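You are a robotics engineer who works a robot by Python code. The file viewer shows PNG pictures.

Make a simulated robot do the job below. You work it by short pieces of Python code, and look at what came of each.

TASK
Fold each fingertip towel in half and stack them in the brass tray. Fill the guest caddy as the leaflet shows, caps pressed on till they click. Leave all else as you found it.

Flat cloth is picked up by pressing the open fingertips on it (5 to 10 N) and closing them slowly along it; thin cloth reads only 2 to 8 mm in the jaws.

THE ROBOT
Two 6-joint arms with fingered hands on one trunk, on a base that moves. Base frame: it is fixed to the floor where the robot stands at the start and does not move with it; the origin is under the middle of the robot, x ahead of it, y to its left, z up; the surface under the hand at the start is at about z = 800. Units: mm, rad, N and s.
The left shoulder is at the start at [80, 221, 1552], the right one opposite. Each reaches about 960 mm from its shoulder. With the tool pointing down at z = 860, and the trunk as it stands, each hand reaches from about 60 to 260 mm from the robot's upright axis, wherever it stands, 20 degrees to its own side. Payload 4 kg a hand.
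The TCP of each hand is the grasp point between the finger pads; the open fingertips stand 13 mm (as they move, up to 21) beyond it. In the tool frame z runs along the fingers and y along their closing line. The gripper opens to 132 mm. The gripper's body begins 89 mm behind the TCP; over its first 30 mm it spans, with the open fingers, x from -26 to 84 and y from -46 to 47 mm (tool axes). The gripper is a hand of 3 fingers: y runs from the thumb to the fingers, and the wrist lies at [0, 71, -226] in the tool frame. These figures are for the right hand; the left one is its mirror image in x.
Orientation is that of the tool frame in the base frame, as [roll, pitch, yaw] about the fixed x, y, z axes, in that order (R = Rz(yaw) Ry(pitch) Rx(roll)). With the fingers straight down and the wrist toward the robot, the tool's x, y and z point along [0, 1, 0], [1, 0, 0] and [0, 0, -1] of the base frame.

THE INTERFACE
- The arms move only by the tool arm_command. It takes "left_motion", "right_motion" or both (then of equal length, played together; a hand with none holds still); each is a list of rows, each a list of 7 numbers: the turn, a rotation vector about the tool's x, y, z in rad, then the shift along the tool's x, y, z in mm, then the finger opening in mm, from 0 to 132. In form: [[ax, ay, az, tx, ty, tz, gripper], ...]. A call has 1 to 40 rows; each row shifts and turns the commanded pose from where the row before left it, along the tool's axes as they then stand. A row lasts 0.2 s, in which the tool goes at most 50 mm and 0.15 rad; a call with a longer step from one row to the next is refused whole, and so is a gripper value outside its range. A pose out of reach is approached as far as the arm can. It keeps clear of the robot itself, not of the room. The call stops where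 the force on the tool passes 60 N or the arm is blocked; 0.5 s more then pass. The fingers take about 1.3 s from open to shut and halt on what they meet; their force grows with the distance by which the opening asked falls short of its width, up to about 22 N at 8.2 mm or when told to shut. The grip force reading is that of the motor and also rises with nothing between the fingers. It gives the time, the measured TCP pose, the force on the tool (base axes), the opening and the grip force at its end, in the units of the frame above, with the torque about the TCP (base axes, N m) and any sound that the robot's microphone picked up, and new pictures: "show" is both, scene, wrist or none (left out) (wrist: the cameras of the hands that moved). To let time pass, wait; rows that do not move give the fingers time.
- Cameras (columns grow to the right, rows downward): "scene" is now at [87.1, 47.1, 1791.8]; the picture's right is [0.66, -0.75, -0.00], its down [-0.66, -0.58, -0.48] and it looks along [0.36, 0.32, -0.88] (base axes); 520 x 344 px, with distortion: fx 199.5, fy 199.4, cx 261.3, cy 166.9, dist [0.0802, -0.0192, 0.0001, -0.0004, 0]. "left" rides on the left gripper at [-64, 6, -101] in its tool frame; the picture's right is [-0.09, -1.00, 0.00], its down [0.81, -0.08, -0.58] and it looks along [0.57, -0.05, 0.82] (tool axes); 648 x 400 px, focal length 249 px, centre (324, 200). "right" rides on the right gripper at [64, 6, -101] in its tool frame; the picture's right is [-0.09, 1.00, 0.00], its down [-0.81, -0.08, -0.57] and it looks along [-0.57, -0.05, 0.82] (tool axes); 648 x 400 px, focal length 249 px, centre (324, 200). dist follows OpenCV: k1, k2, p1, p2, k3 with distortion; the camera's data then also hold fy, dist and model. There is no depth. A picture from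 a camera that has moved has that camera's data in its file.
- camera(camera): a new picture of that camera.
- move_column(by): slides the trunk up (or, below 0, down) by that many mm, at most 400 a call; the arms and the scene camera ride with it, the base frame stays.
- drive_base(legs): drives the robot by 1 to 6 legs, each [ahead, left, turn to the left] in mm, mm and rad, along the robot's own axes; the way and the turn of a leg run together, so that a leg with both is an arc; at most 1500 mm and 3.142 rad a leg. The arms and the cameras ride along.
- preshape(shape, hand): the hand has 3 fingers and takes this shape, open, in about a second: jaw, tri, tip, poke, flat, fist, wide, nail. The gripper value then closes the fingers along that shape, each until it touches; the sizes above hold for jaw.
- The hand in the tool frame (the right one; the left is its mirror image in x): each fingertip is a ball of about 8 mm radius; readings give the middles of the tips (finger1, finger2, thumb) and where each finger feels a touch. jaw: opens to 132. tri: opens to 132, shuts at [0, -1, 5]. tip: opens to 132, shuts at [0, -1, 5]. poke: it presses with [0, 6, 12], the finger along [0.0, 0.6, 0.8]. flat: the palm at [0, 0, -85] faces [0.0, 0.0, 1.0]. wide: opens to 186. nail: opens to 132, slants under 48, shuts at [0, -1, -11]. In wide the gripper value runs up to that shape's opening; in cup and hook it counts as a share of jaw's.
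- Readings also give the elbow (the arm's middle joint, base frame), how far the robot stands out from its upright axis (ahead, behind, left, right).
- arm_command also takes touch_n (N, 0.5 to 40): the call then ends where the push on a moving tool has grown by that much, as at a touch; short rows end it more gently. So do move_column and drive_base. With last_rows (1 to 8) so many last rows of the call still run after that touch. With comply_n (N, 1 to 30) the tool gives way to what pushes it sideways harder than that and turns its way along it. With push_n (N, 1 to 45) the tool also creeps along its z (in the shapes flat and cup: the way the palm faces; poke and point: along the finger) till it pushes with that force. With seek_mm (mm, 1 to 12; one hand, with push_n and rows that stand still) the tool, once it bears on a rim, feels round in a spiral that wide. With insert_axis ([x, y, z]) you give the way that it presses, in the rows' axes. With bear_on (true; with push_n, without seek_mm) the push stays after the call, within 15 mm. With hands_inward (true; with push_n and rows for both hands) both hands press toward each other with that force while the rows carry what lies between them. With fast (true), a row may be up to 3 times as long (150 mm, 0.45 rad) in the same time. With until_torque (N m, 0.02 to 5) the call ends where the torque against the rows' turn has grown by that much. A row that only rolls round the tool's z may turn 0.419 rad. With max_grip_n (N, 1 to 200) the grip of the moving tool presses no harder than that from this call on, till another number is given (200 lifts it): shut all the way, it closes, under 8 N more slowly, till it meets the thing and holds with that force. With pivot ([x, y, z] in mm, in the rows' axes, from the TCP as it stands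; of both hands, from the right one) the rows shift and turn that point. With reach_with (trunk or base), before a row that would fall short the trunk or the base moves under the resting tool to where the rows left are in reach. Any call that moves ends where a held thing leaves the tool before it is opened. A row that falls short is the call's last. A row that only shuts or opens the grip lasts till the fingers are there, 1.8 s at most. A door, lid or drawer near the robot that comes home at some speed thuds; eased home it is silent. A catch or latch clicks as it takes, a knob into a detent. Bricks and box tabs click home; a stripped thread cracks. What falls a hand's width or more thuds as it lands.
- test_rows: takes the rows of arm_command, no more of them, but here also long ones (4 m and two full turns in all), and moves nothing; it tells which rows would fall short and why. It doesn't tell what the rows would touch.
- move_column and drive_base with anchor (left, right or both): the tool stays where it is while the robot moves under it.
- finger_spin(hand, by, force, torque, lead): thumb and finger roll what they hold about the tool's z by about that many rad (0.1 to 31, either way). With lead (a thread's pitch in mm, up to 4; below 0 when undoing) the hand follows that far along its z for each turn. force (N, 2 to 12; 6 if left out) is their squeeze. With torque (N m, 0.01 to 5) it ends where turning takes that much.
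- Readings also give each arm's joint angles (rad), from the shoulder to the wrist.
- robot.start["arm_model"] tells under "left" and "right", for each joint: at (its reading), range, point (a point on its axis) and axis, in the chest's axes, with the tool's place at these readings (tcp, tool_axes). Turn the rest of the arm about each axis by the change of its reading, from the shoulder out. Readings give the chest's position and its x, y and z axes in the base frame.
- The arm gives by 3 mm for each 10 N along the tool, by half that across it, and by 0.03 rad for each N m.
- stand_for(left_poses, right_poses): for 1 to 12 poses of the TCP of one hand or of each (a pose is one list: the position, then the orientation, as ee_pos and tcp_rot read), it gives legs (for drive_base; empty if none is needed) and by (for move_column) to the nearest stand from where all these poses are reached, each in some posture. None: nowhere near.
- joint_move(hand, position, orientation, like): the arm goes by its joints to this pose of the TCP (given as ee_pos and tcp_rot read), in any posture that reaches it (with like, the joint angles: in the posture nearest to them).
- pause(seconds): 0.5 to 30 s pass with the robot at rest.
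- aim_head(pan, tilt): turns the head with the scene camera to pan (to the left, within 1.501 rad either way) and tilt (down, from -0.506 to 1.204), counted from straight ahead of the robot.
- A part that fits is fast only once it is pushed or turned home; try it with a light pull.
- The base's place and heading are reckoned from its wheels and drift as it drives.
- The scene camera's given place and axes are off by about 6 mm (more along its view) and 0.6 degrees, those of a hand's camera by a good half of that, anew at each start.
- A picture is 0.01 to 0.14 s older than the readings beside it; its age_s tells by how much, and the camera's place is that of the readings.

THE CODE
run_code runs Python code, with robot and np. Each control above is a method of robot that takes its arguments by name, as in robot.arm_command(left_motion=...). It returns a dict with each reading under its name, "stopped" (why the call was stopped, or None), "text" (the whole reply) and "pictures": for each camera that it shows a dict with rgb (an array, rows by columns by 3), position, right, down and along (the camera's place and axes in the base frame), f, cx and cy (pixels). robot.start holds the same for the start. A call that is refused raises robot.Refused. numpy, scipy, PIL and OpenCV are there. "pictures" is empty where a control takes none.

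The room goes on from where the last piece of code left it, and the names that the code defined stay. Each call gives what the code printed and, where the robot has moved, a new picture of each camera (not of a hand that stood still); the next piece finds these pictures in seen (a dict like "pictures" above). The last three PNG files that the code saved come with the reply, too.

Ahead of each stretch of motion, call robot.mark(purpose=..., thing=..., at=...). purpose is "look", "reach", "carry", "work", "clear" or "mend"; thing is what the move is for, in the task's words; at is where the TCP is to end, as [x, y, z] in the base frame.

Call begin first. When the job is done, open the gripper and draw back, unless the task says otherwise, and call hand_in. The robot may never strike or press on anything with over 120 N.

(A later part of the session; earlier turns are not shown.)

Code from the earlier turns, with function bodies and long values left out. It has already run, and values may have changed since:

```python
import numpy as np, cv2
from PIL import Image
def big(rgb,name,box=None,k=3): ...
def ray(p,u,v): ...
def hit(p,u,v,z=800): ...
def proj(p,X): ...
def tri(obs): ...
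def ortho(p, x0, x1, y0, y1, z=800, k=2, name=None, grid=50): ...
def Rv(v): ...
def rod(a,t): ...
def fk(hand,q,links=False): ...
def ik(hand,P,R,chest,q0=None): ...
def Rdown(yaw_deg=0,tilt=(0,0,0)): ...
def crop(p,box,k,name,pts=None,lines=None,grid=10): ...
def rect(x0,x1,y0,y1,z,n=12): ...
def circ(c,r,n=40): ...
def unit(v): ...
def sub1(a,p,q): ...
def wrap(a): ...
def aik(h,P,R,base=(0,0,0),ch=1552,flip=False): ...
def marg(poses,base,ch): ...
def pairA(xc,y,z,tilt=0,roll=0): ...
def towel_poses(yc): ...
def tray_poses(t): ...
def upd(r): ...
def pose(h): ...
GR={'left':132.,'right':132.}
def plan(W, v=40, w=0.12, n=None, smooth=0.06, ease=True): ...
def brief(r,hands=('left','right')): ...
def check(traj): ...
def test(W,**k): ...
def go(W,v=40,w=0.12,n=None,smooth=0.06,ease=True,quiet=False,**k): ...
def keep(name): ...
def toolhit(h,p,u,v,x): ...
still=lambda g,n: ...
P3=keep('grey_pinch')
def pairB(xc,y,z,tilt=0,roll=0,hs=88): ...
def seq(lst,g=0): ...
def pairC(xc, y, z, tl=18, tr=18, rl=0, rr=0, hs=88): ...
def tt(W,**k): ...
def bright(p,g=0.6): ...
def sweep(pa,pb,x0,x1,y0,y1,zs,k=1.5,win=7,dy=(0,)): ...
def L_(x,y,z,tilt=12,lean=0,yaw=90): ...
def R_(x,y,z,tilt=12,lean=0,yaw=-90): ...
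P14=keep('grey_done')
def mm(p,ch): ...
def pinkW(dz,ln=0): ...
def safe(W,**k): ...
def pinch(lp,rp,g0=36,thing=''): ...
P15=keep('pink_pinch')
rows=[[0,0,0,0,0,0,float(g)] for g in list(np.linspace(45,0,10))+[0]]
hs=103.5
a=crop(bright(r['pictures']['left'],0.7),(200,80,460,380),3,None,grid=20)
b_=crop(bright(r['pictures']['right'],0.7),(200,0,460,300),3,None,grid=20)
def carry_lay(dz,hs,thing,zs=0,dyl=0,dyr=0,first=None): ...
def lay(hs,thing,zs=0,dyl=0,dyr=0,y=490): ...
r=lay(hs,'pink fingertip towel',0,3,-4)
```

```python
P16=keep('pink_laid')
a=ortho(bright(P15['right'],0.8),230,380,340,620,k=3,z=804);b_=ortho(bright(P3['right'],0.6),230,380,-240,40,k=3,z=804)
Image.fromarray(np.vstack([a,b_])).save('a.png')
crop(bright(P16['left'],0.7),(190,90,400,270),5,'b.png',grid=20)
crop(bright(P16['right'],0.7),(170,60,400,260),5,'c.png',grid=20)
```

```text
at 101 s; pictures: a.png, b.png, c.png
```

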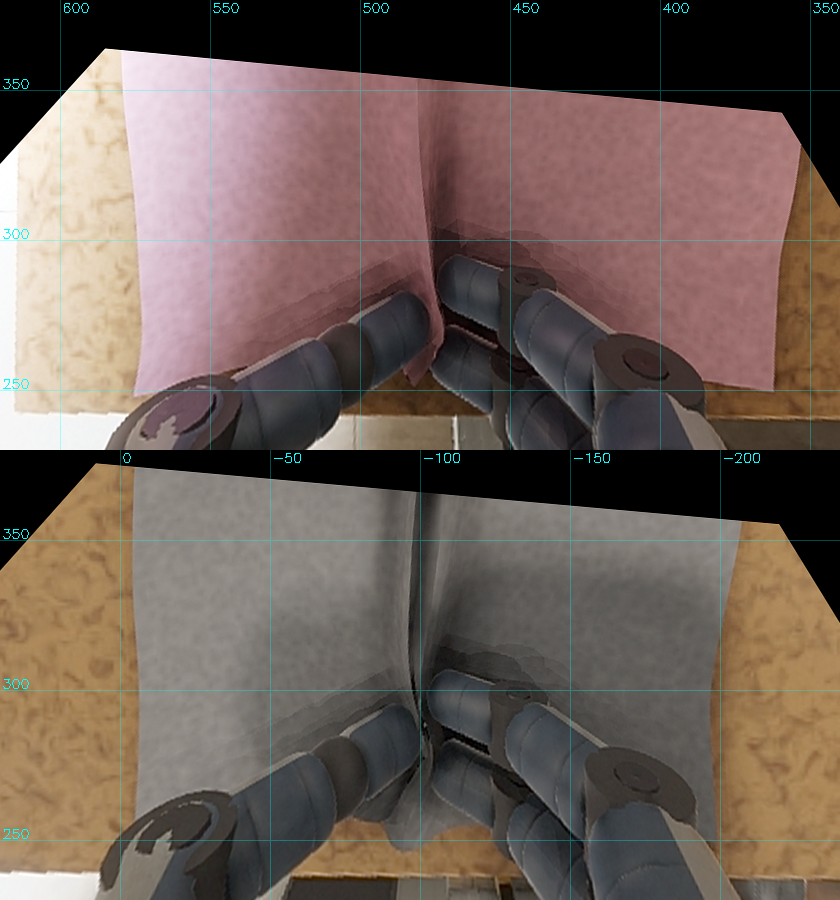

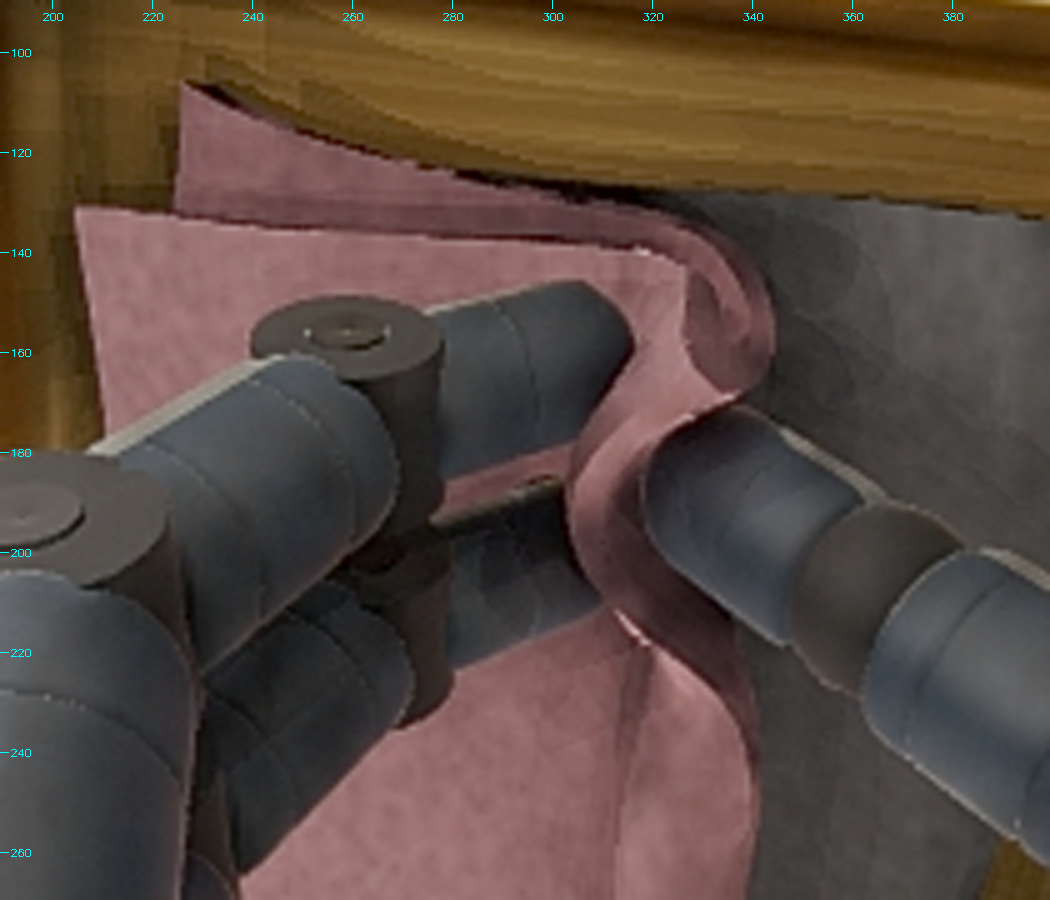

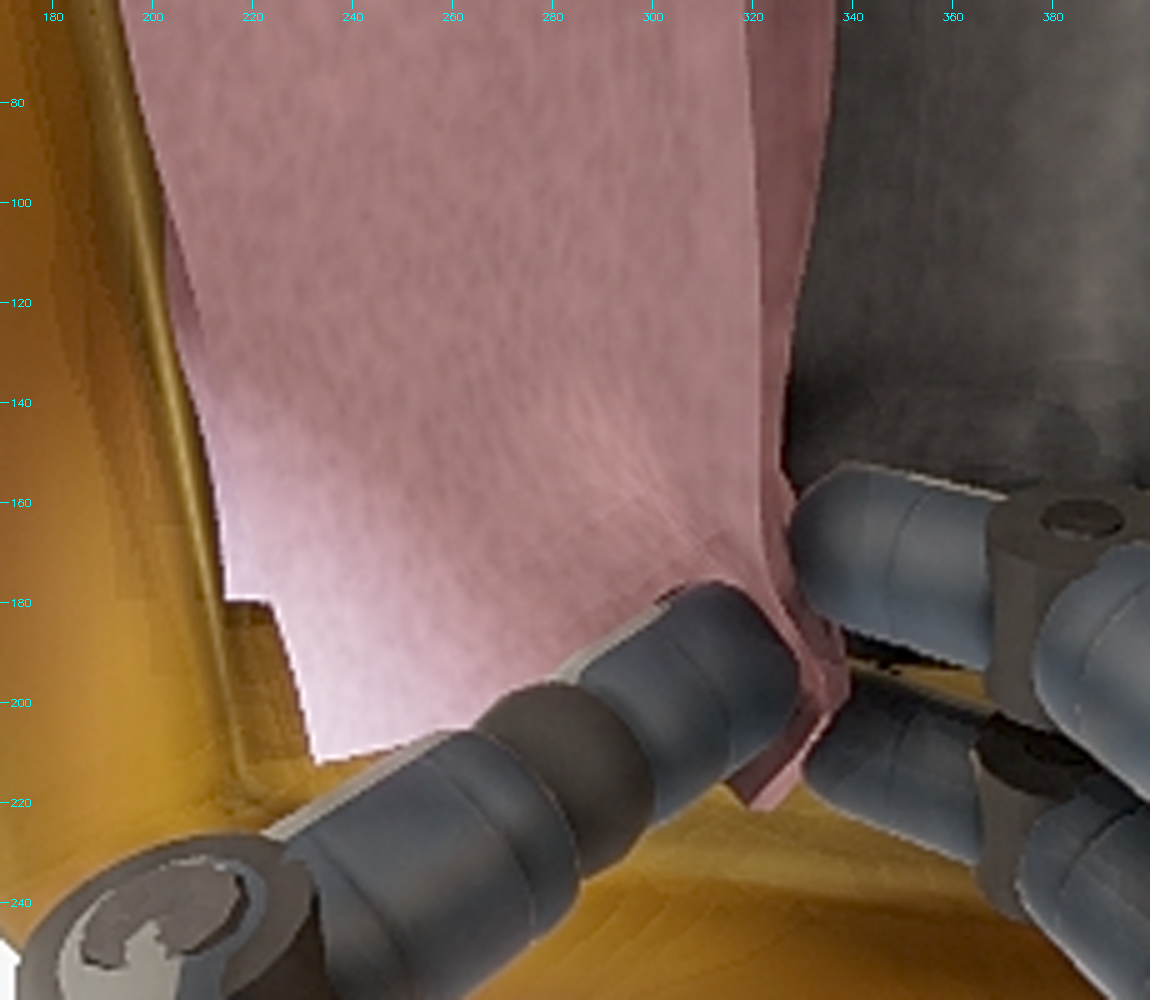

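```python
robot.mark(purpose="clear",thing="pink fingertip towel",at=[687,505,925])
def shiftp(p,dl=(0,0,0),dr=(0,0,0)):
    return {'left':(np.array(p['left'][0])+dl,p['left'][1]),'right':(np.array(p['right'][0])+dr,p['right'][1])}
C=[shiftp(pairC(687,484,861,17,16,-15,-18,hs),(0,2,0),(0,-3,0)),shiftp(pairC(687,481,861,17,16,-14,-17,hs),(0,2,0),(0,-3,0)),pairC(687,474,867,17,16,-10,-14,hs),pairC(680,505,925,16,14,0,-12,hs)]
r=safe(seq(C,[0,24,34,70]),v=9,show='wrist')
def trayview(r,z=818,name='a.png'):
    a=ortho(bright(r['pictures']['left'],0.7),520,860,400,630,k=2.8,z=z);b_=ortho(bright(r['pictures']['right'],0.7),520,860,400,630,k=2.8,z=z)
    Image.fromarray(np.hstack([a,b_])).save(name)
trayview(r)
```

```text
t 103.9 stopped: None
  left [784.  505.1 923.9] [3.141, 0.284, -3.141] F [-0.1, 0.5, -0.7] w 69.0 gf 0.0 tips [[-11.8, 42.3, 5.9], [12.7, 41.3, 5.3], [0.1, -44.6, 4.5]]
  right [576.9 503.9 924.7] [-2.929, -0.246, -0.026] F [-0.6, -0.1, -0.4] w 68.8 gf 0.1 tips [[11.2, 42.6, 4.8], [-12.4, 42.5, 5.0], [0.5, -43.7, 3.7]]
   left joints allow a turn about the tool's z of: [0.873, -0.698] | right joints allow a turn about the tool's z of: [0.698, -1.047] | robot x, y, heading: [-13.9, 329.1, 0.006] | chest position: [-6.5, 330.7, 1311.5]
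at 104 s; pictures: scene, right, left, a.png
```

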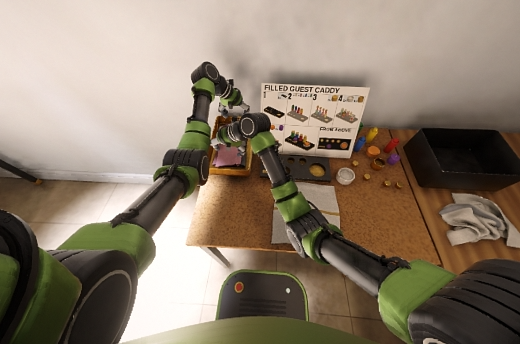

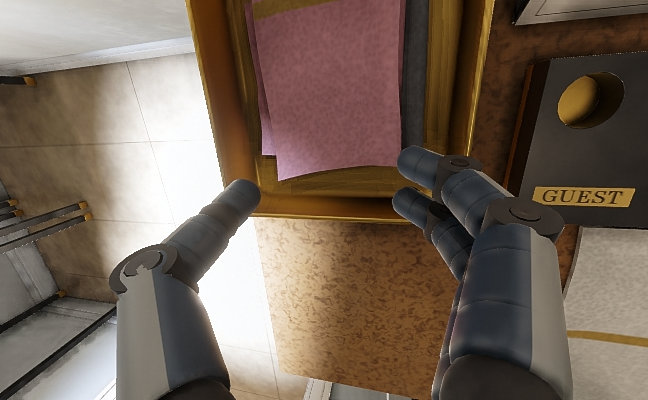

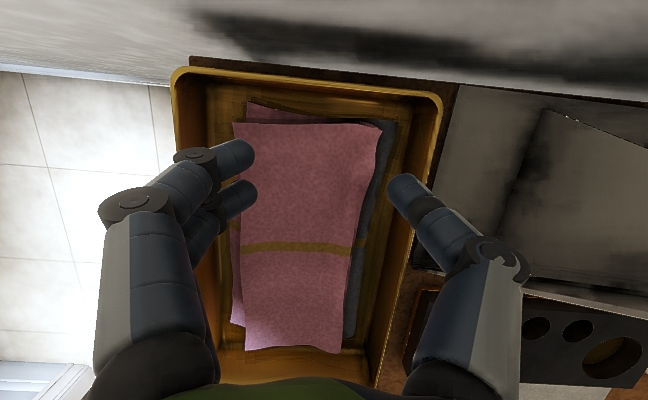

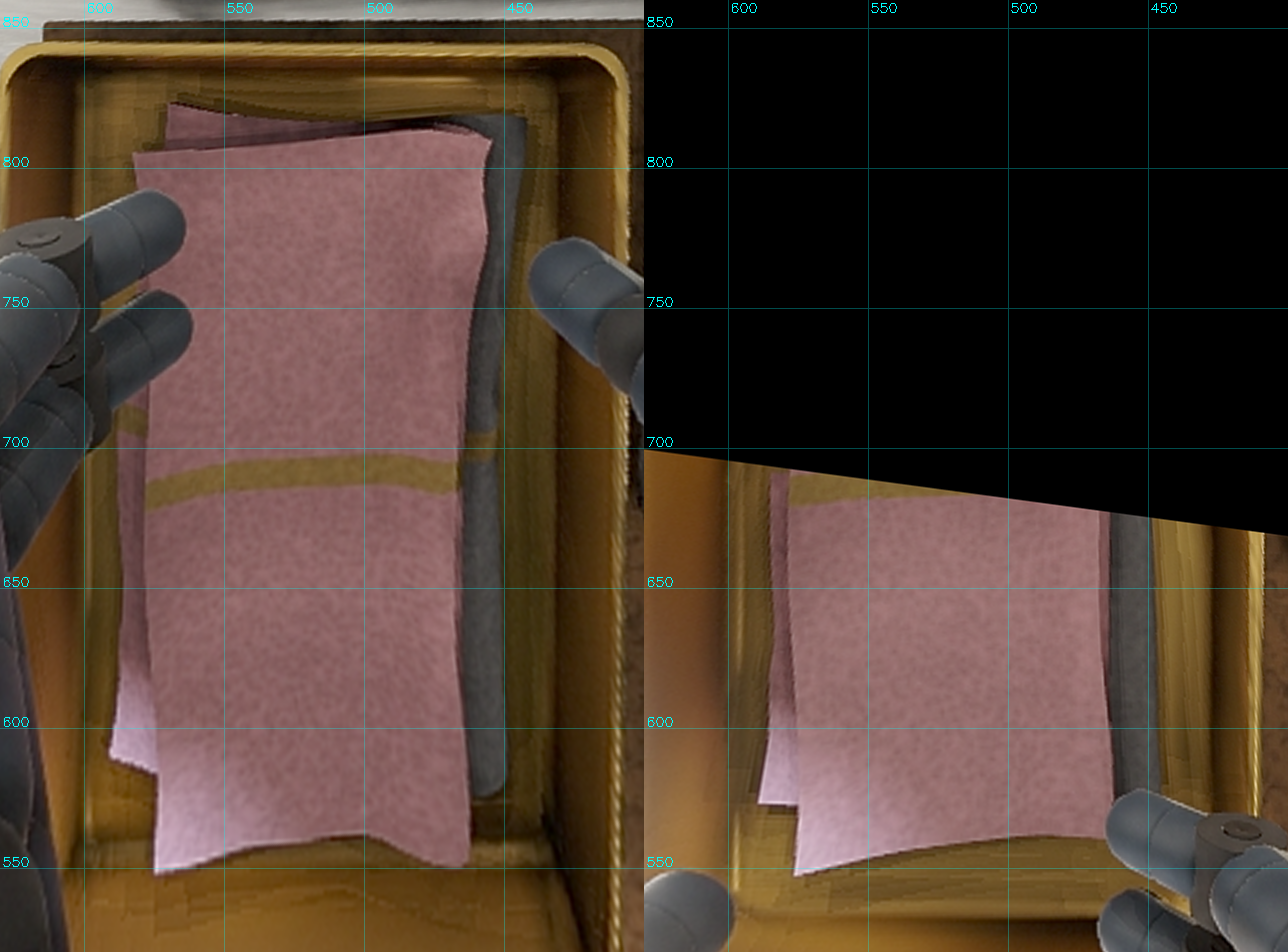

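```python
P17=keep('pink_rel')
robot.mark(purpose="mend",thing="top layer of the pink fingertip towel",at=[794,552,832])
W={'left':[(*L_(772,550,880,14,-4),10),(*L_(772,558,838,13,-6),0)],'right':[(*R_(560,480,935,15,-14),70),(*R_(540,470,935,15,-14),70)]}
r=safe(W,v=20,quiet=True)
r=upd(robot.arm_command(left_motion=still(0,8),push_n=1.2,max_grip_n=5,show='wrist')); brief(r,['left'])
P18={'left':r['pictures']['left']}
ortho(bright(r['pictures']['left'],0.7),620,860,400,630,k=3.5,z=818,name='a.png');
```

```text
t 107.7 stopped: None
  left [773.  557.7 835.7] [3.03, 0.225, 3.128] F [-0.2, -0.5, -0.2] w 0.0 gf 4.8 tips [[-12.1, 2.1, 6.0], [11.8, 1.9, 6.1], [0.1, -3.7, 4.1]]
   left_mean force: [-0.2, 0.01, 0.35] | right_mean force: [-0.23, 0.1, -0.05] | left joints allow a turn about the tool's z of: [0.349, -1.047] | robot x, y, heading: [-13.9, 329.1, 0.006] | chest position: [-6.9, 330.6, 1311.5]
at 108 s; pictures: scene, right, left, a.png
```

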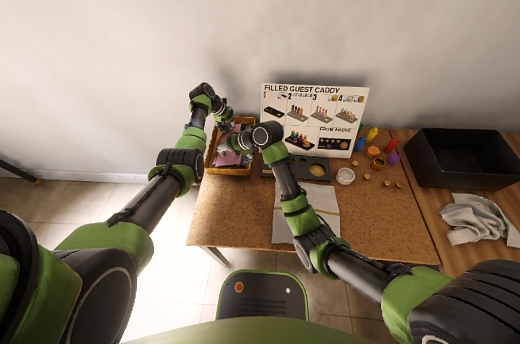

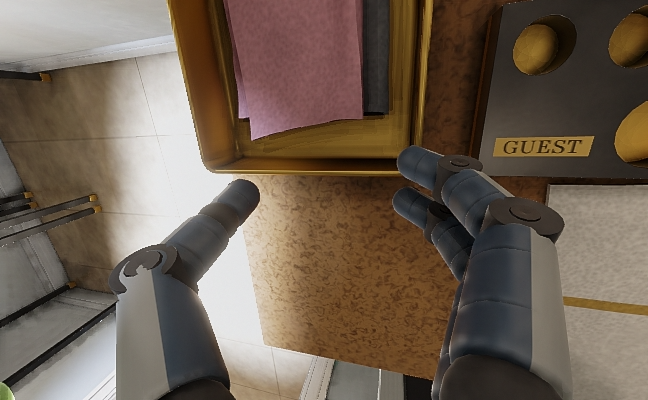

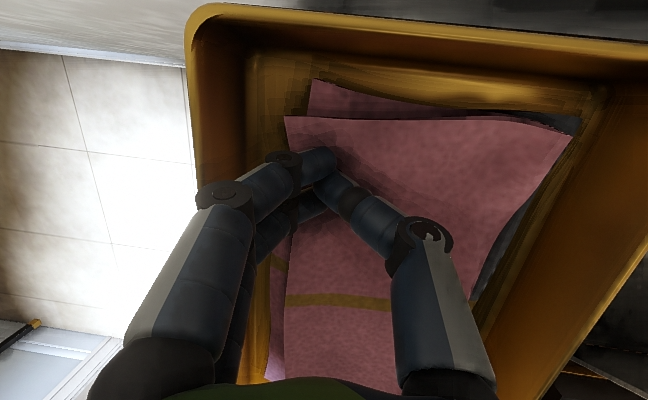

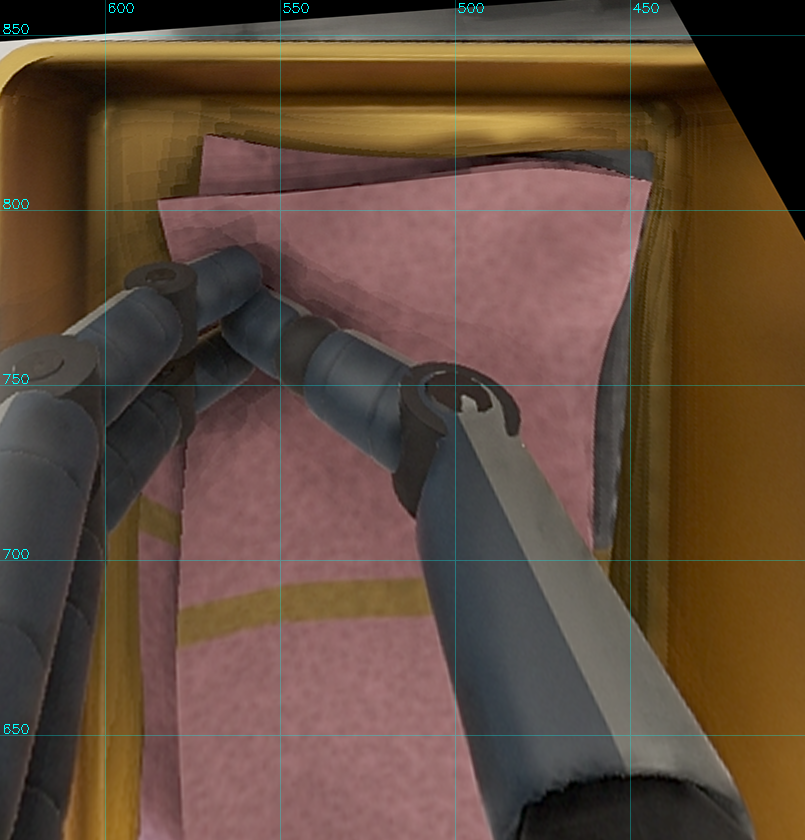

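```python
r=go({'left':[(*L_(773.2,557.7,834.2,13,-6),0),(*L_(773.3,557.7,834,13,-6),0),(*L_(782,554.5,834,13,-6),0)]},v=2,smooth=0,ease=False,push_n=1.2,show='wrist')
ortho(bright(r['pictures']['left'],0.7),620,860,400,630,k=3.5,z=818,name='a.png');
```

```text
t 109.3 stopped: None
  left [780.4 554.5 835.4] [3.03, 0.225, 3.128] F [-2.0, 0.6, 0.0] w 0.0 gf 5.3 tips [[-12.1, 2.1, 6.0], [11.8, 1.9, 6.1], [0.1, -3.7, 4.1]]
   left joints allow a turn about the tool's z of: [0.175, -1.047] | robot x, y, heading: [-13.9, 329.1, 0.006] | chest position: [-6.8, 330.6, 1311.5]
at 109 s; pictures: scene, left, a.png
```

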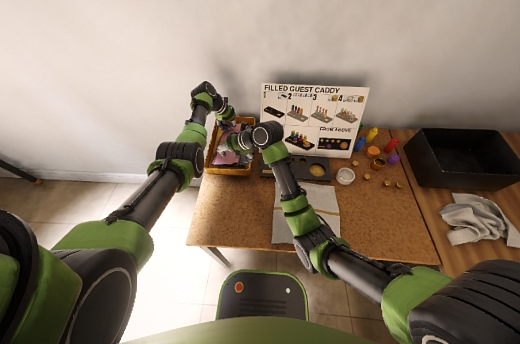

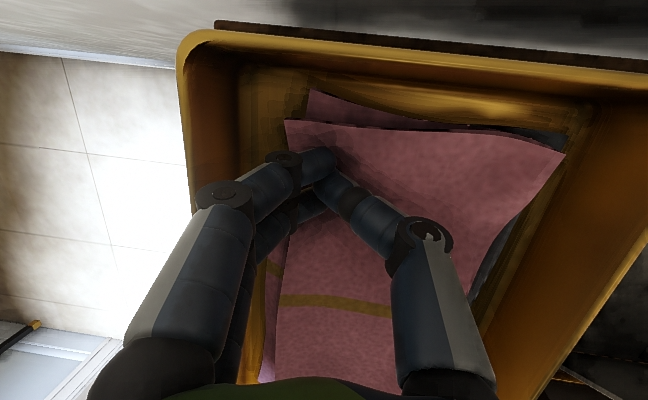

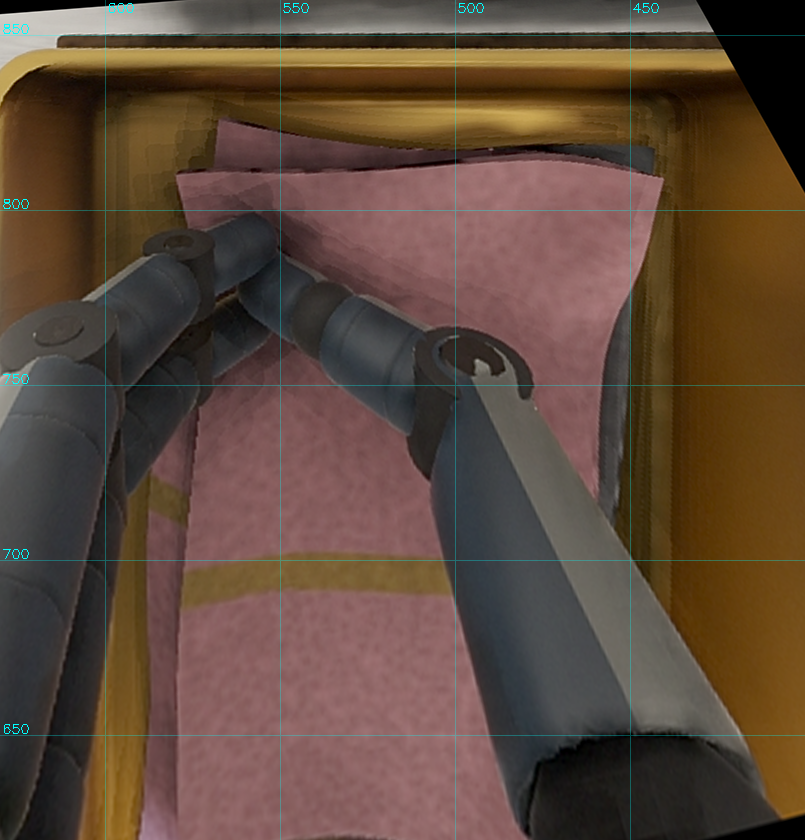

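```python
robot.mark(purpose="mend",thing="far end of the pink fingertip towel's fold",at=[788,475,838])
W={'left':[(*L_(781,545,868,13,-2),10),(*L_(788,477,872,14,8),38)]}
r=safe(W,v=20,show='wrist')
p=r['pictures']['left']
ortho(bright(p,0.7),620,860,400,630,k=3.5,z=835,name='a.png');
```

```text
t 111.5 stopped: None
  left [788.7 475.5 870.3] [-2.994, 0.243, -3.123] F [0.5, 0.2, -0.1] w 38.3 gf 0.1 tips [[-12.1, 26.2, 5.7], [11.8, 27.5, 5.2], [0.4, -27.3, 4.1]]
   left joints allow a turn about the tool's z of: [0.175, -0.873] | robot x, y, heading: [-13.9, 329.1, 0.006] | chest position: [-6.6, 330.6, 1311.5]
at 111 s; pictures: scene, left, a.png
```

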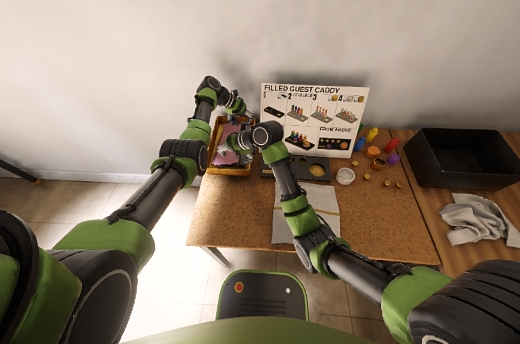

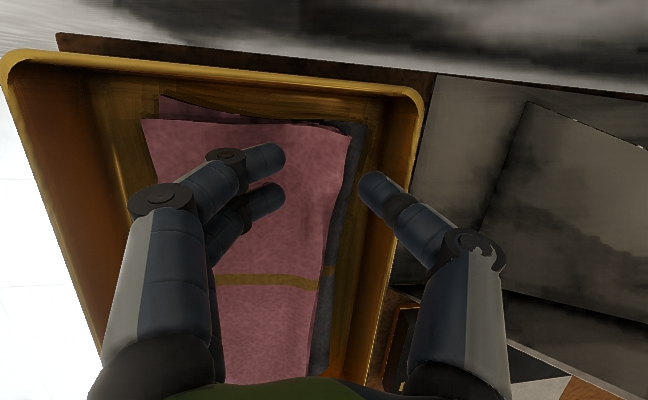

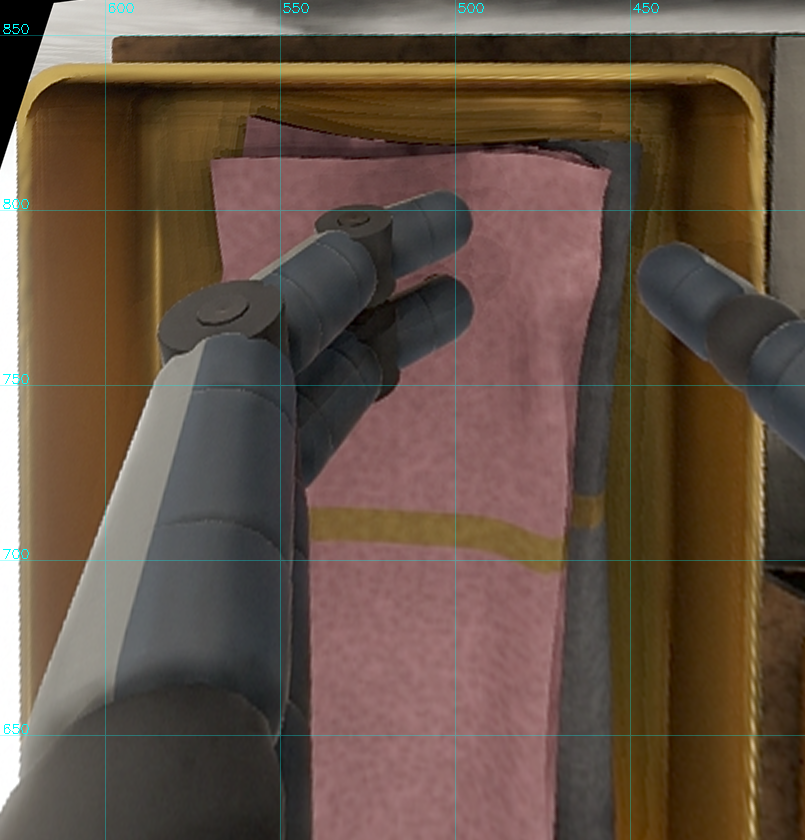

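```python
r=go({'left':[(*L_(788,475.5,838,14,8),38)]},v=5,touch_n=2.5,show='wrist')
crop(bright(r['pictures']['left'],0.6),(130,80,450,330),4,'a.png',grid=20);
```

```text
t 114.5 stopped: None
  left [789.6 477.6 840.7] [-3.001, 0.243, -3.123] F [0.3, 0.0, 2.3] w 37.6 gf 0.1 tips [[-12.1, 26.2, 5.7], [12.0, 27.0, 6.5], [0.4, -27.3, 4.1]]
   left joints allow a turn about the tool's z of: [0.0, -0.524] | robot x, y, heading: [-13.9, 329.1, 0.006] | chest position: [-6.6, 330.5, 1311.5]
at 114 s; pictures: scene, left, a.png
```

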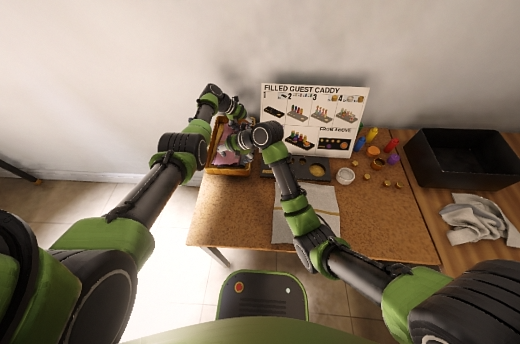

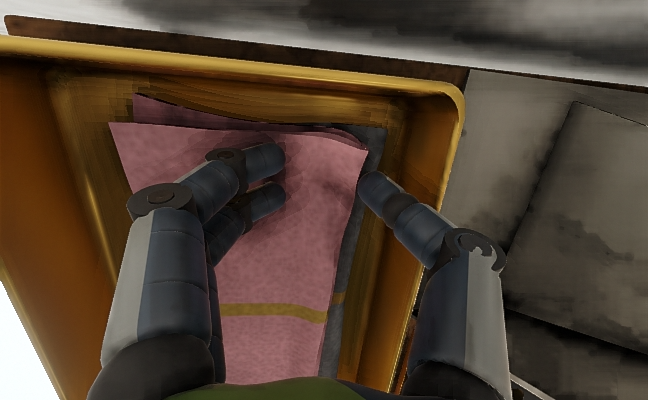

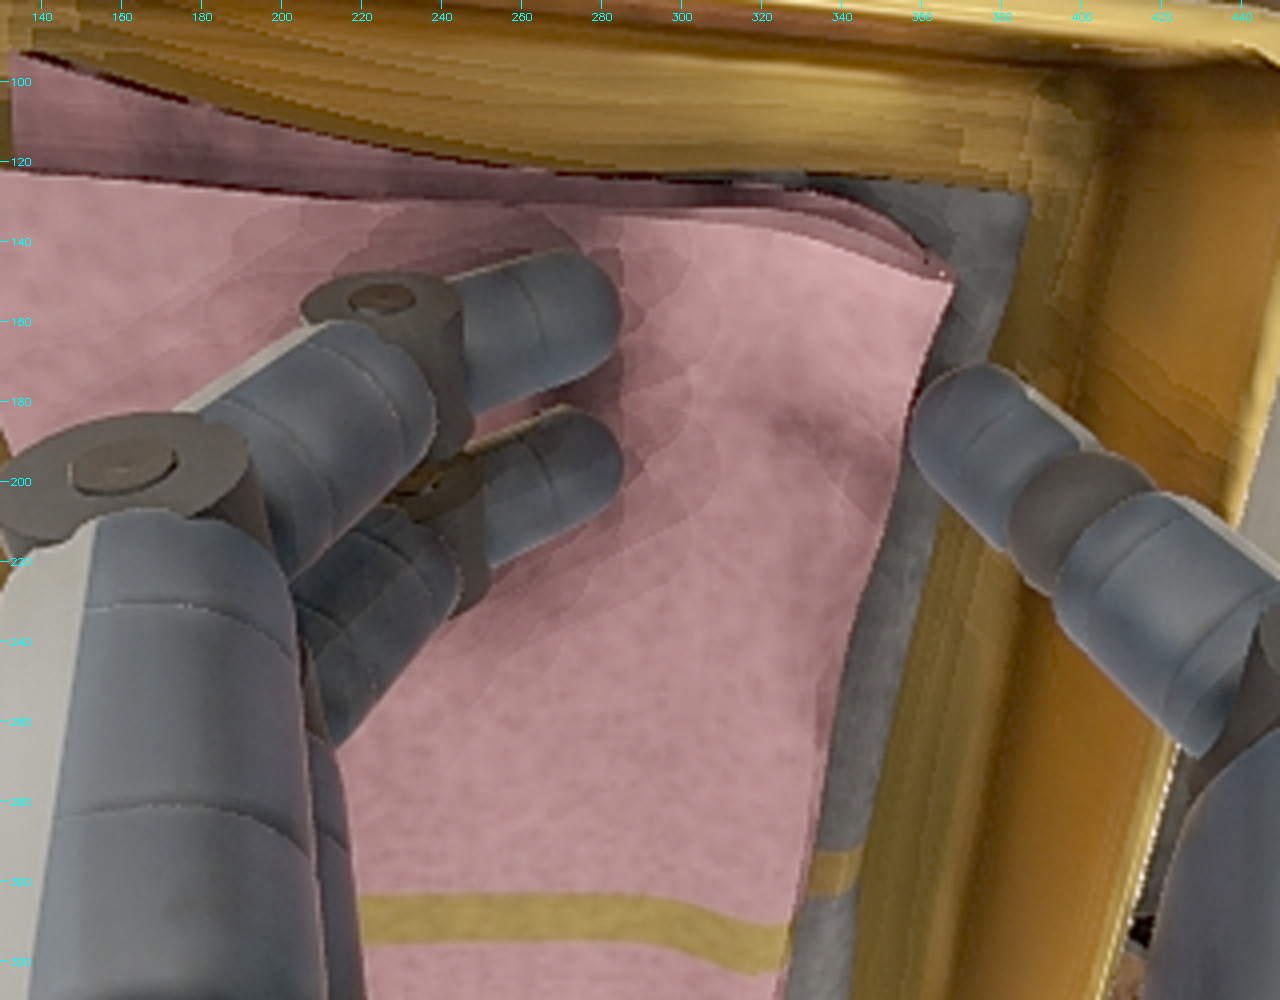

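```python
p=robot.camera(camera='right')['pictures']['right']
P19={'right':p}
crop(bright(p,0.55),(220,70,400,160),8,'a.png',grid=20)
ortho(bright(p,0.6),520,640,430,620,k=7,z=815,name='b.png',grid=10)
a=ortho(bright(P14['right'],0.6),520,640,430,620,k=5,z=809,grid=10)
Image.fromarray(a).save('c.png')
```

```text
at 114 s; pictures: a.png, b.png, c.png
```

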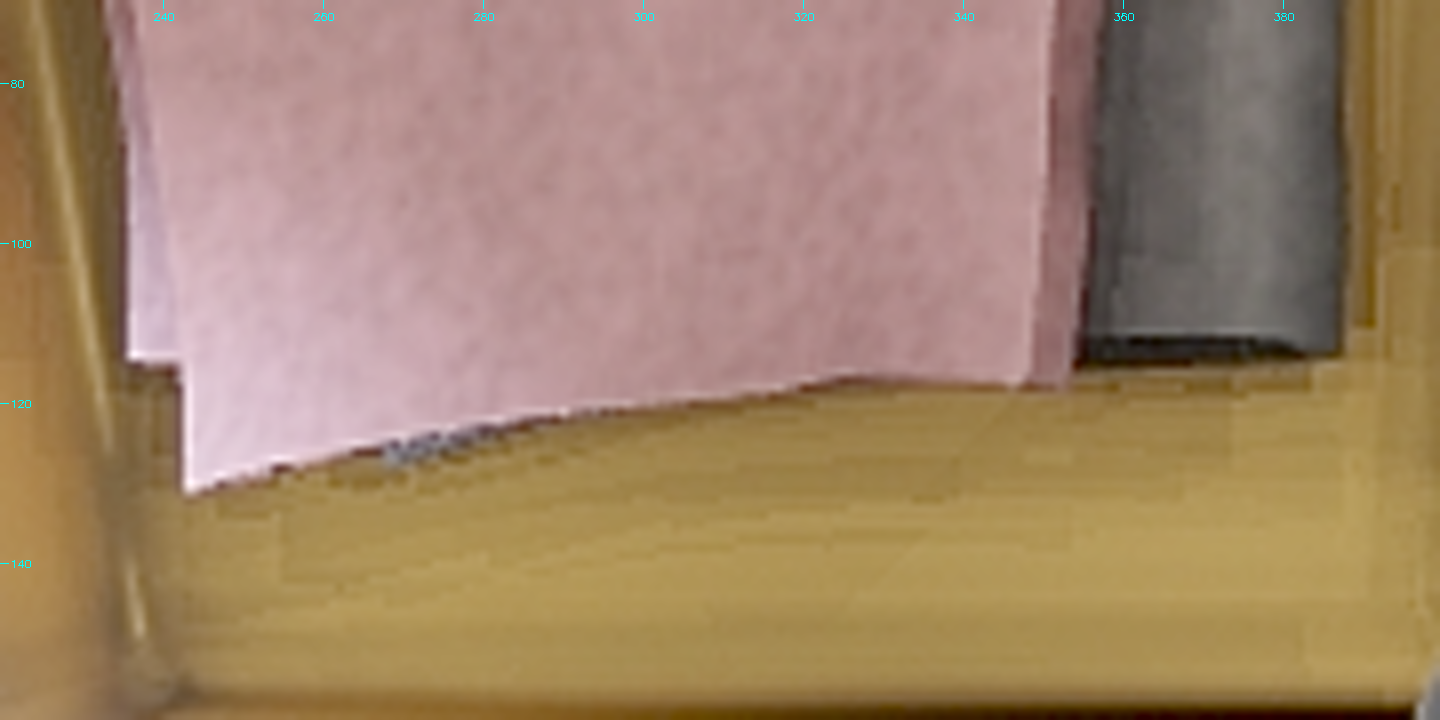

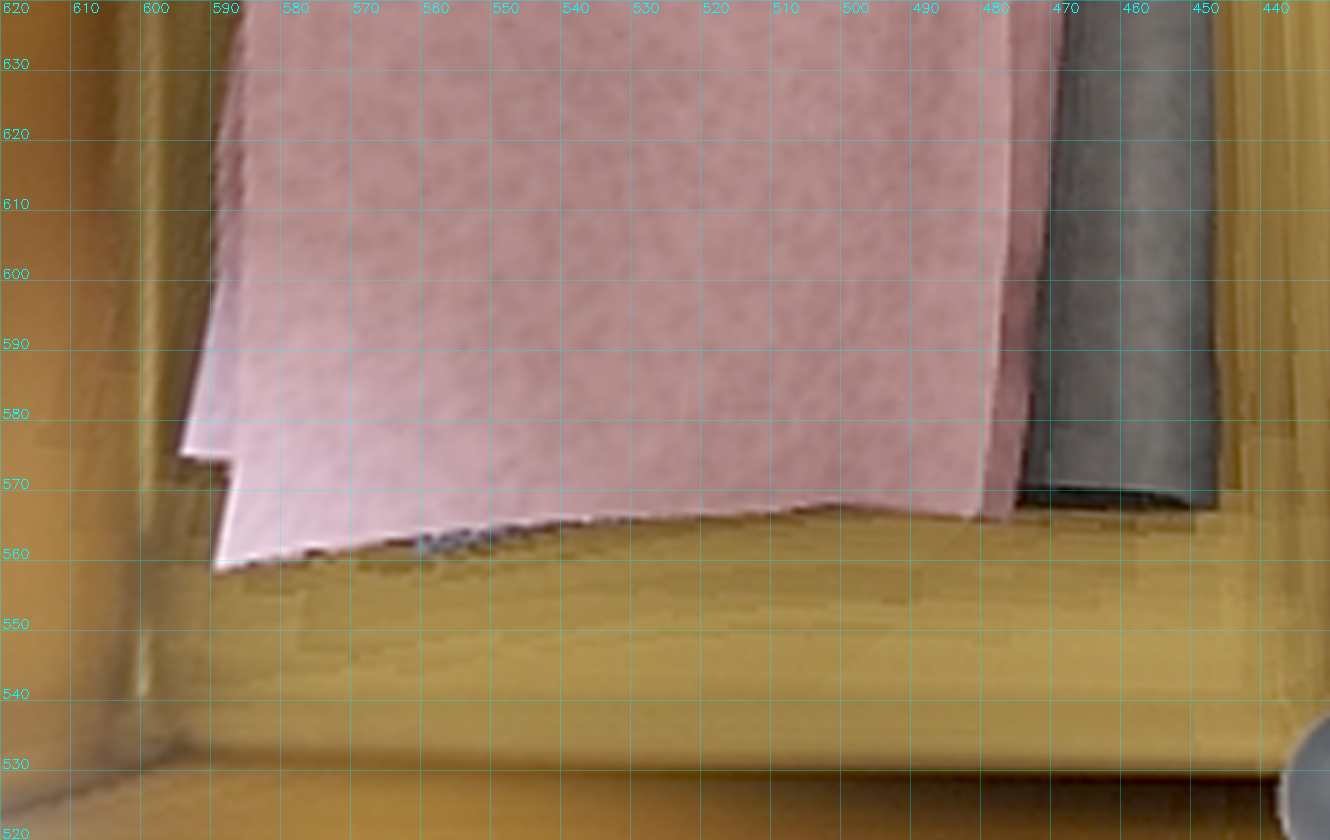

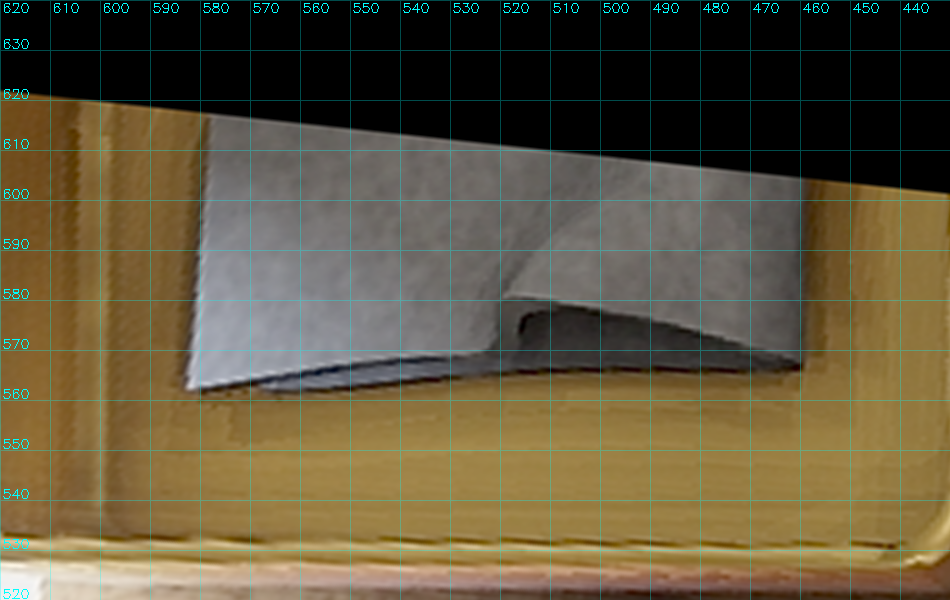

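```python
for dz in (140,170,200):
    A=[pairC(600,400,1080-dz,12,12,0,-10,106),pairC(450,230,930-dz,4,4,0,-3,106),pairC(383,190,870-dz,0,0,0,0,104),pairC(383,190,816-dz,0,0,0,0,104)]
    B=[pairC(382,192,870-dz,2,2,0,-2,104),pairC(400,215,975-dz,6,6,4,-10,104),pairC(500,400,1040-dz,12,12,8,-16,104),pairC(660,500,915,16,16,8,-18,104),pairC(687,662,925,18,16,8,-18,104)]
    print(dz,tt(seq(A+B,50),v=48)); 
rows,traj=plan(seq(A+B,50),v=48);check(traj)
```

```text
140 ['every row is in reach']
170 ['every row is in reach']
200 ['every row is in reach']
left rows 30 margins [0.22, 0.55, 0.5, 0.48, 0.51, 0.56, 0.61, 0.68, 0.75, 0.81, 0.88, 0.67, 0.6, 0.93, 0.83, 0.74, 0.67, 0.61, 0.55, 0.49, 0.44, 0.41, 0.4, 0.4, 0.41, 0.41, 0.4, 0.4, 0.25, 0.16]
right rows 30 margins [0.53, 0.49, 0.44, 0.39, 0.35, 0.31, 0.29, 0.29, 0.29, 0.31, 0.35, 0.43, 0.48, 0.36, 0.24, 0.14, 0.1, 0.11, 0.14, 0.18, 0.23, 0.31, 0.4, 0.5, 0.61, 0.73, 0.85, 0.9, 0.91, 0.92]
at 114 s; pictures: scene
```

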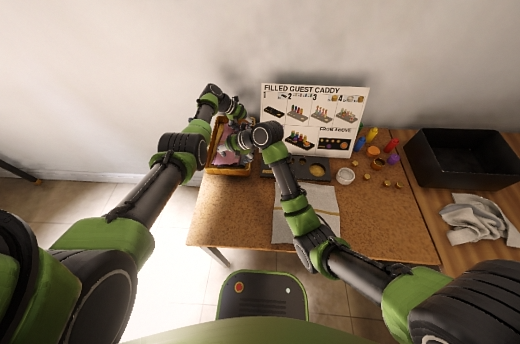

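```python
robot.mark(purpose="reach",thing="white fingertip towel",at=[383,190,817])
r=upd(robot.move_column(by=170))
W={'left':[(*L_(660,440,1010,12,4),44),(*L_(550,240,930,4,0),48),(*L_(487,188,875,0,0),48)],
   'right':[(*R_(450,400,1030,12,-10),60),(*R_(345,235,930,4,-3),48),(*R_(279,192,875,0,0),48)]}
r=safe(W,v=35,show='wrist')
a=ortho(bright(r['pictures']['left'],0.9),230,560,30,350,k=2.4,z=804);b_=ortho(bright(r['pictures']['right'],0.9),230,560,30,350,k=2.4,z=804)
Image.fromarray(np.hstack([a,b_])).save('a.png')
```

```text
t 121.7 stopped: None
  left [487.5 188.6 873.7] [3.139, 0.004, -3.136] F [0.2, 0.2, -0.5] w 47.1 gf 0.1 tips [[-11.8, 31.4, 4.9], [11.3, 31.1, 5.9], [-0.3, -33.0, 4.0]]
  right [278.7 193.5 874.6] [-3.139, -0.002, -0.002] F [0.6, 0.6, -0.5] w 48.0 gf 0.1 tips [[12.0, 31.7, 5.0], [-12.2, 32.0, 5.0], [-0.8, -32.8, 4.0]]
   left joints allow a turn about the tool's z of: [1.571, -0.698] | right joints allow a turn about the tool's z of: [1.047, -0.698] | robot x, y, heading: [-13.9, 329.1, 0.006] | chest position: [-10.0, 328.7, 1480.4]
at 122 s; pictures: scene, right, left, a.png
```

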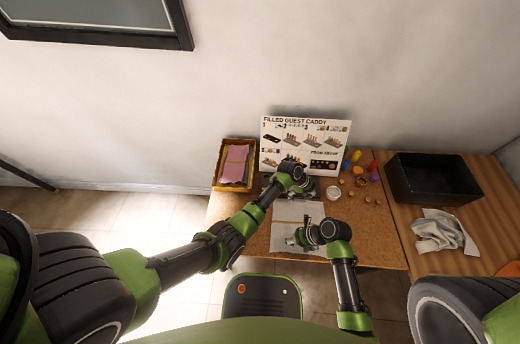

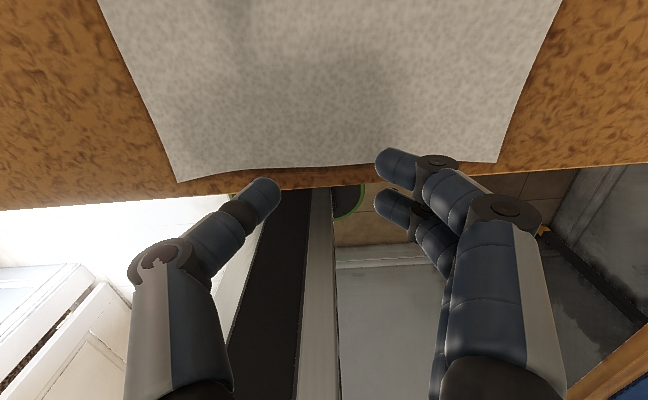

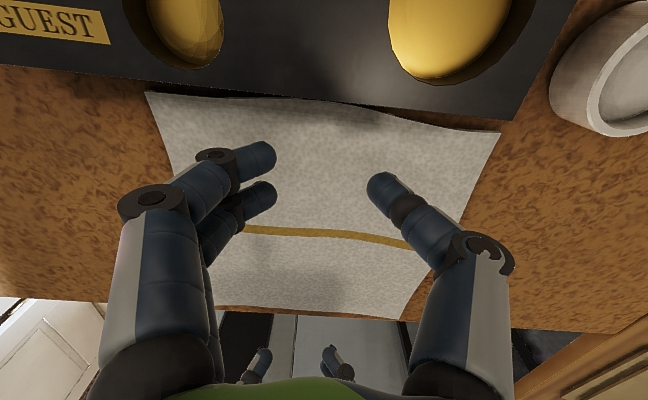

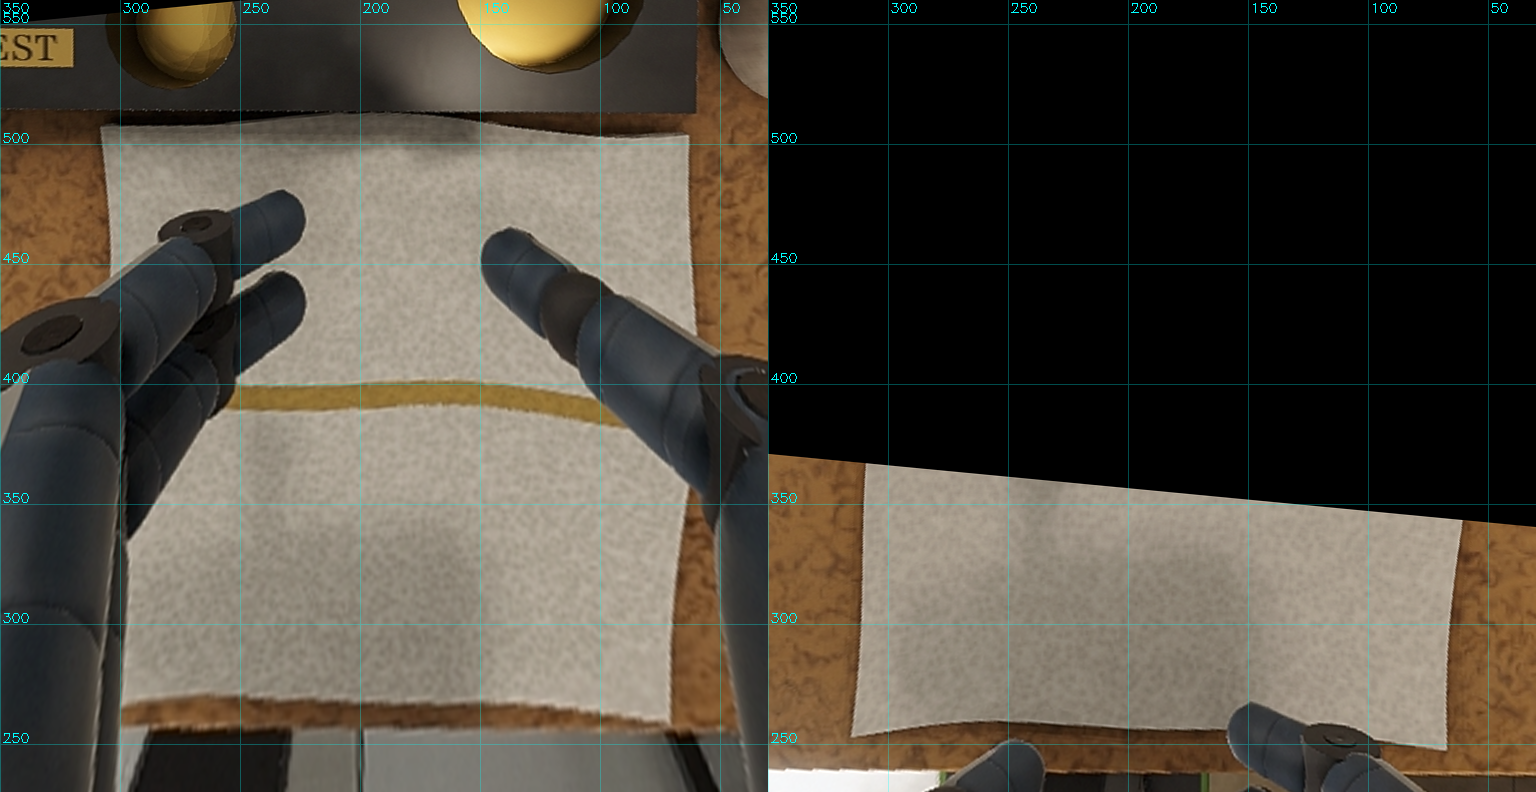

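```python
g0=48
safe({'left':[(*L_(486,189,824,0,0),g0)],'right':[(*R_(280,186.5,824,0,0),g0)]},v=18,quiet=True)
r=upd(robot.arm_command(left_motion=still(g0,7),right_motion=still(g0,7),push_n=8)); brief(r)
robot.mark(purpose="work",thing='white fingertip towel',at=[383,188,815])
rows=[[0,0,0,0,0,0,float(g)] for g in list(np.linspace(g0-4,0,10))+[0]]
r=upd(robot.arm_command(left_motion=rows,right_motion=rows,push_n=8,max_grip_n=20,show='wrist')); GR.update(left=0,right=0); brief(r)
a=crop(bright(r['pictures']['left'],0.9),(200,80,460,380),3,None,grid=20);b_=crop(bright(r['pictures']['right'],0.9),(200,0,460,300),3,None,grid=20)
Image.fromarray(np.hstack([a,b_])).save('a.png')
a=ortho(bright(r['pictures']['left'],0.9),230,540,60,320,k=3,z=804,grid=20);b_=ortho(bright(r['pictures']['right'],0.9),230,540,60,320,k=3,z=804,grid=20)
Image.fromarray(np.hstack([a,b_])).save('b.png')
```

```text
t 125.4 stopped: None
  left [487.5 186.5 816.8] [-3.14, 0.004, 3.139] F [-1.4, 1.0, 7.1] w 47.5 gf 0.1 tips [[-11.8, 32.2, 5.1], [12.2, 32.3, 5.2], [-0.2, -31.8, 3.3]]
  right [281.1 187.1 816.5] [3.139, -0.005, -0.002] F [-1.1, -1.6, 8.7] w 48.4 gf 0.0 tips [[12.0, 31.7, 5.0], [-12.2, 32.0, 5.0], [-0.8, -32.8, 4.0]]
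   left_mean force: [-1.47, 0.47, 5.18] | right_mean force: [-0.84, -0.72, 4.52] | left joints allow a turn about the tool's z of: [0.873, -0.698] | right joints allow a turn about the tool's z of: [1.047, -1.047] | robot x, y, heading: [-14.0, 329.1, 0.006] | chest position: [-11.9, 330.1, 1480.3]
t 129.4 stopped: None
  left [487.7 188.9 814.8] [3.141, 0.004, 3.137] F [-1.3, 4.1, 8.5] w 16.5 gf 19.8 tips [[-12.9, 11.5, 2.9], [12.1, 13.4, 4.0], [-0.8, -8.2, 0.3]]
  right [281.8 186.8 814.6] [3.138, -0.007, -0.001] F [1.5, -4.6, 9.4] w 13.6 gf 19.8 tips [[12.1, 12.1, 3.5], [-12.4, 10.6, 2.8], [-0.3, -7.5, 0.1]]
   left_mean force: [-0.9, 2.74, 7.52] | right_mean force: [0.08, -2.86, 7.14] | left joints allow a turn about the tool's z of: [0.873, -0.698] | right joints allow a turn about the tool's z of: [1.047, -1.047] | robot x, y, heading: [-13.9, 329.1, 0.006] | chest position: [-11.6, 330.1, 1480.4]
at 129 s; pictures: scene, right, left, a.png, b.png
```

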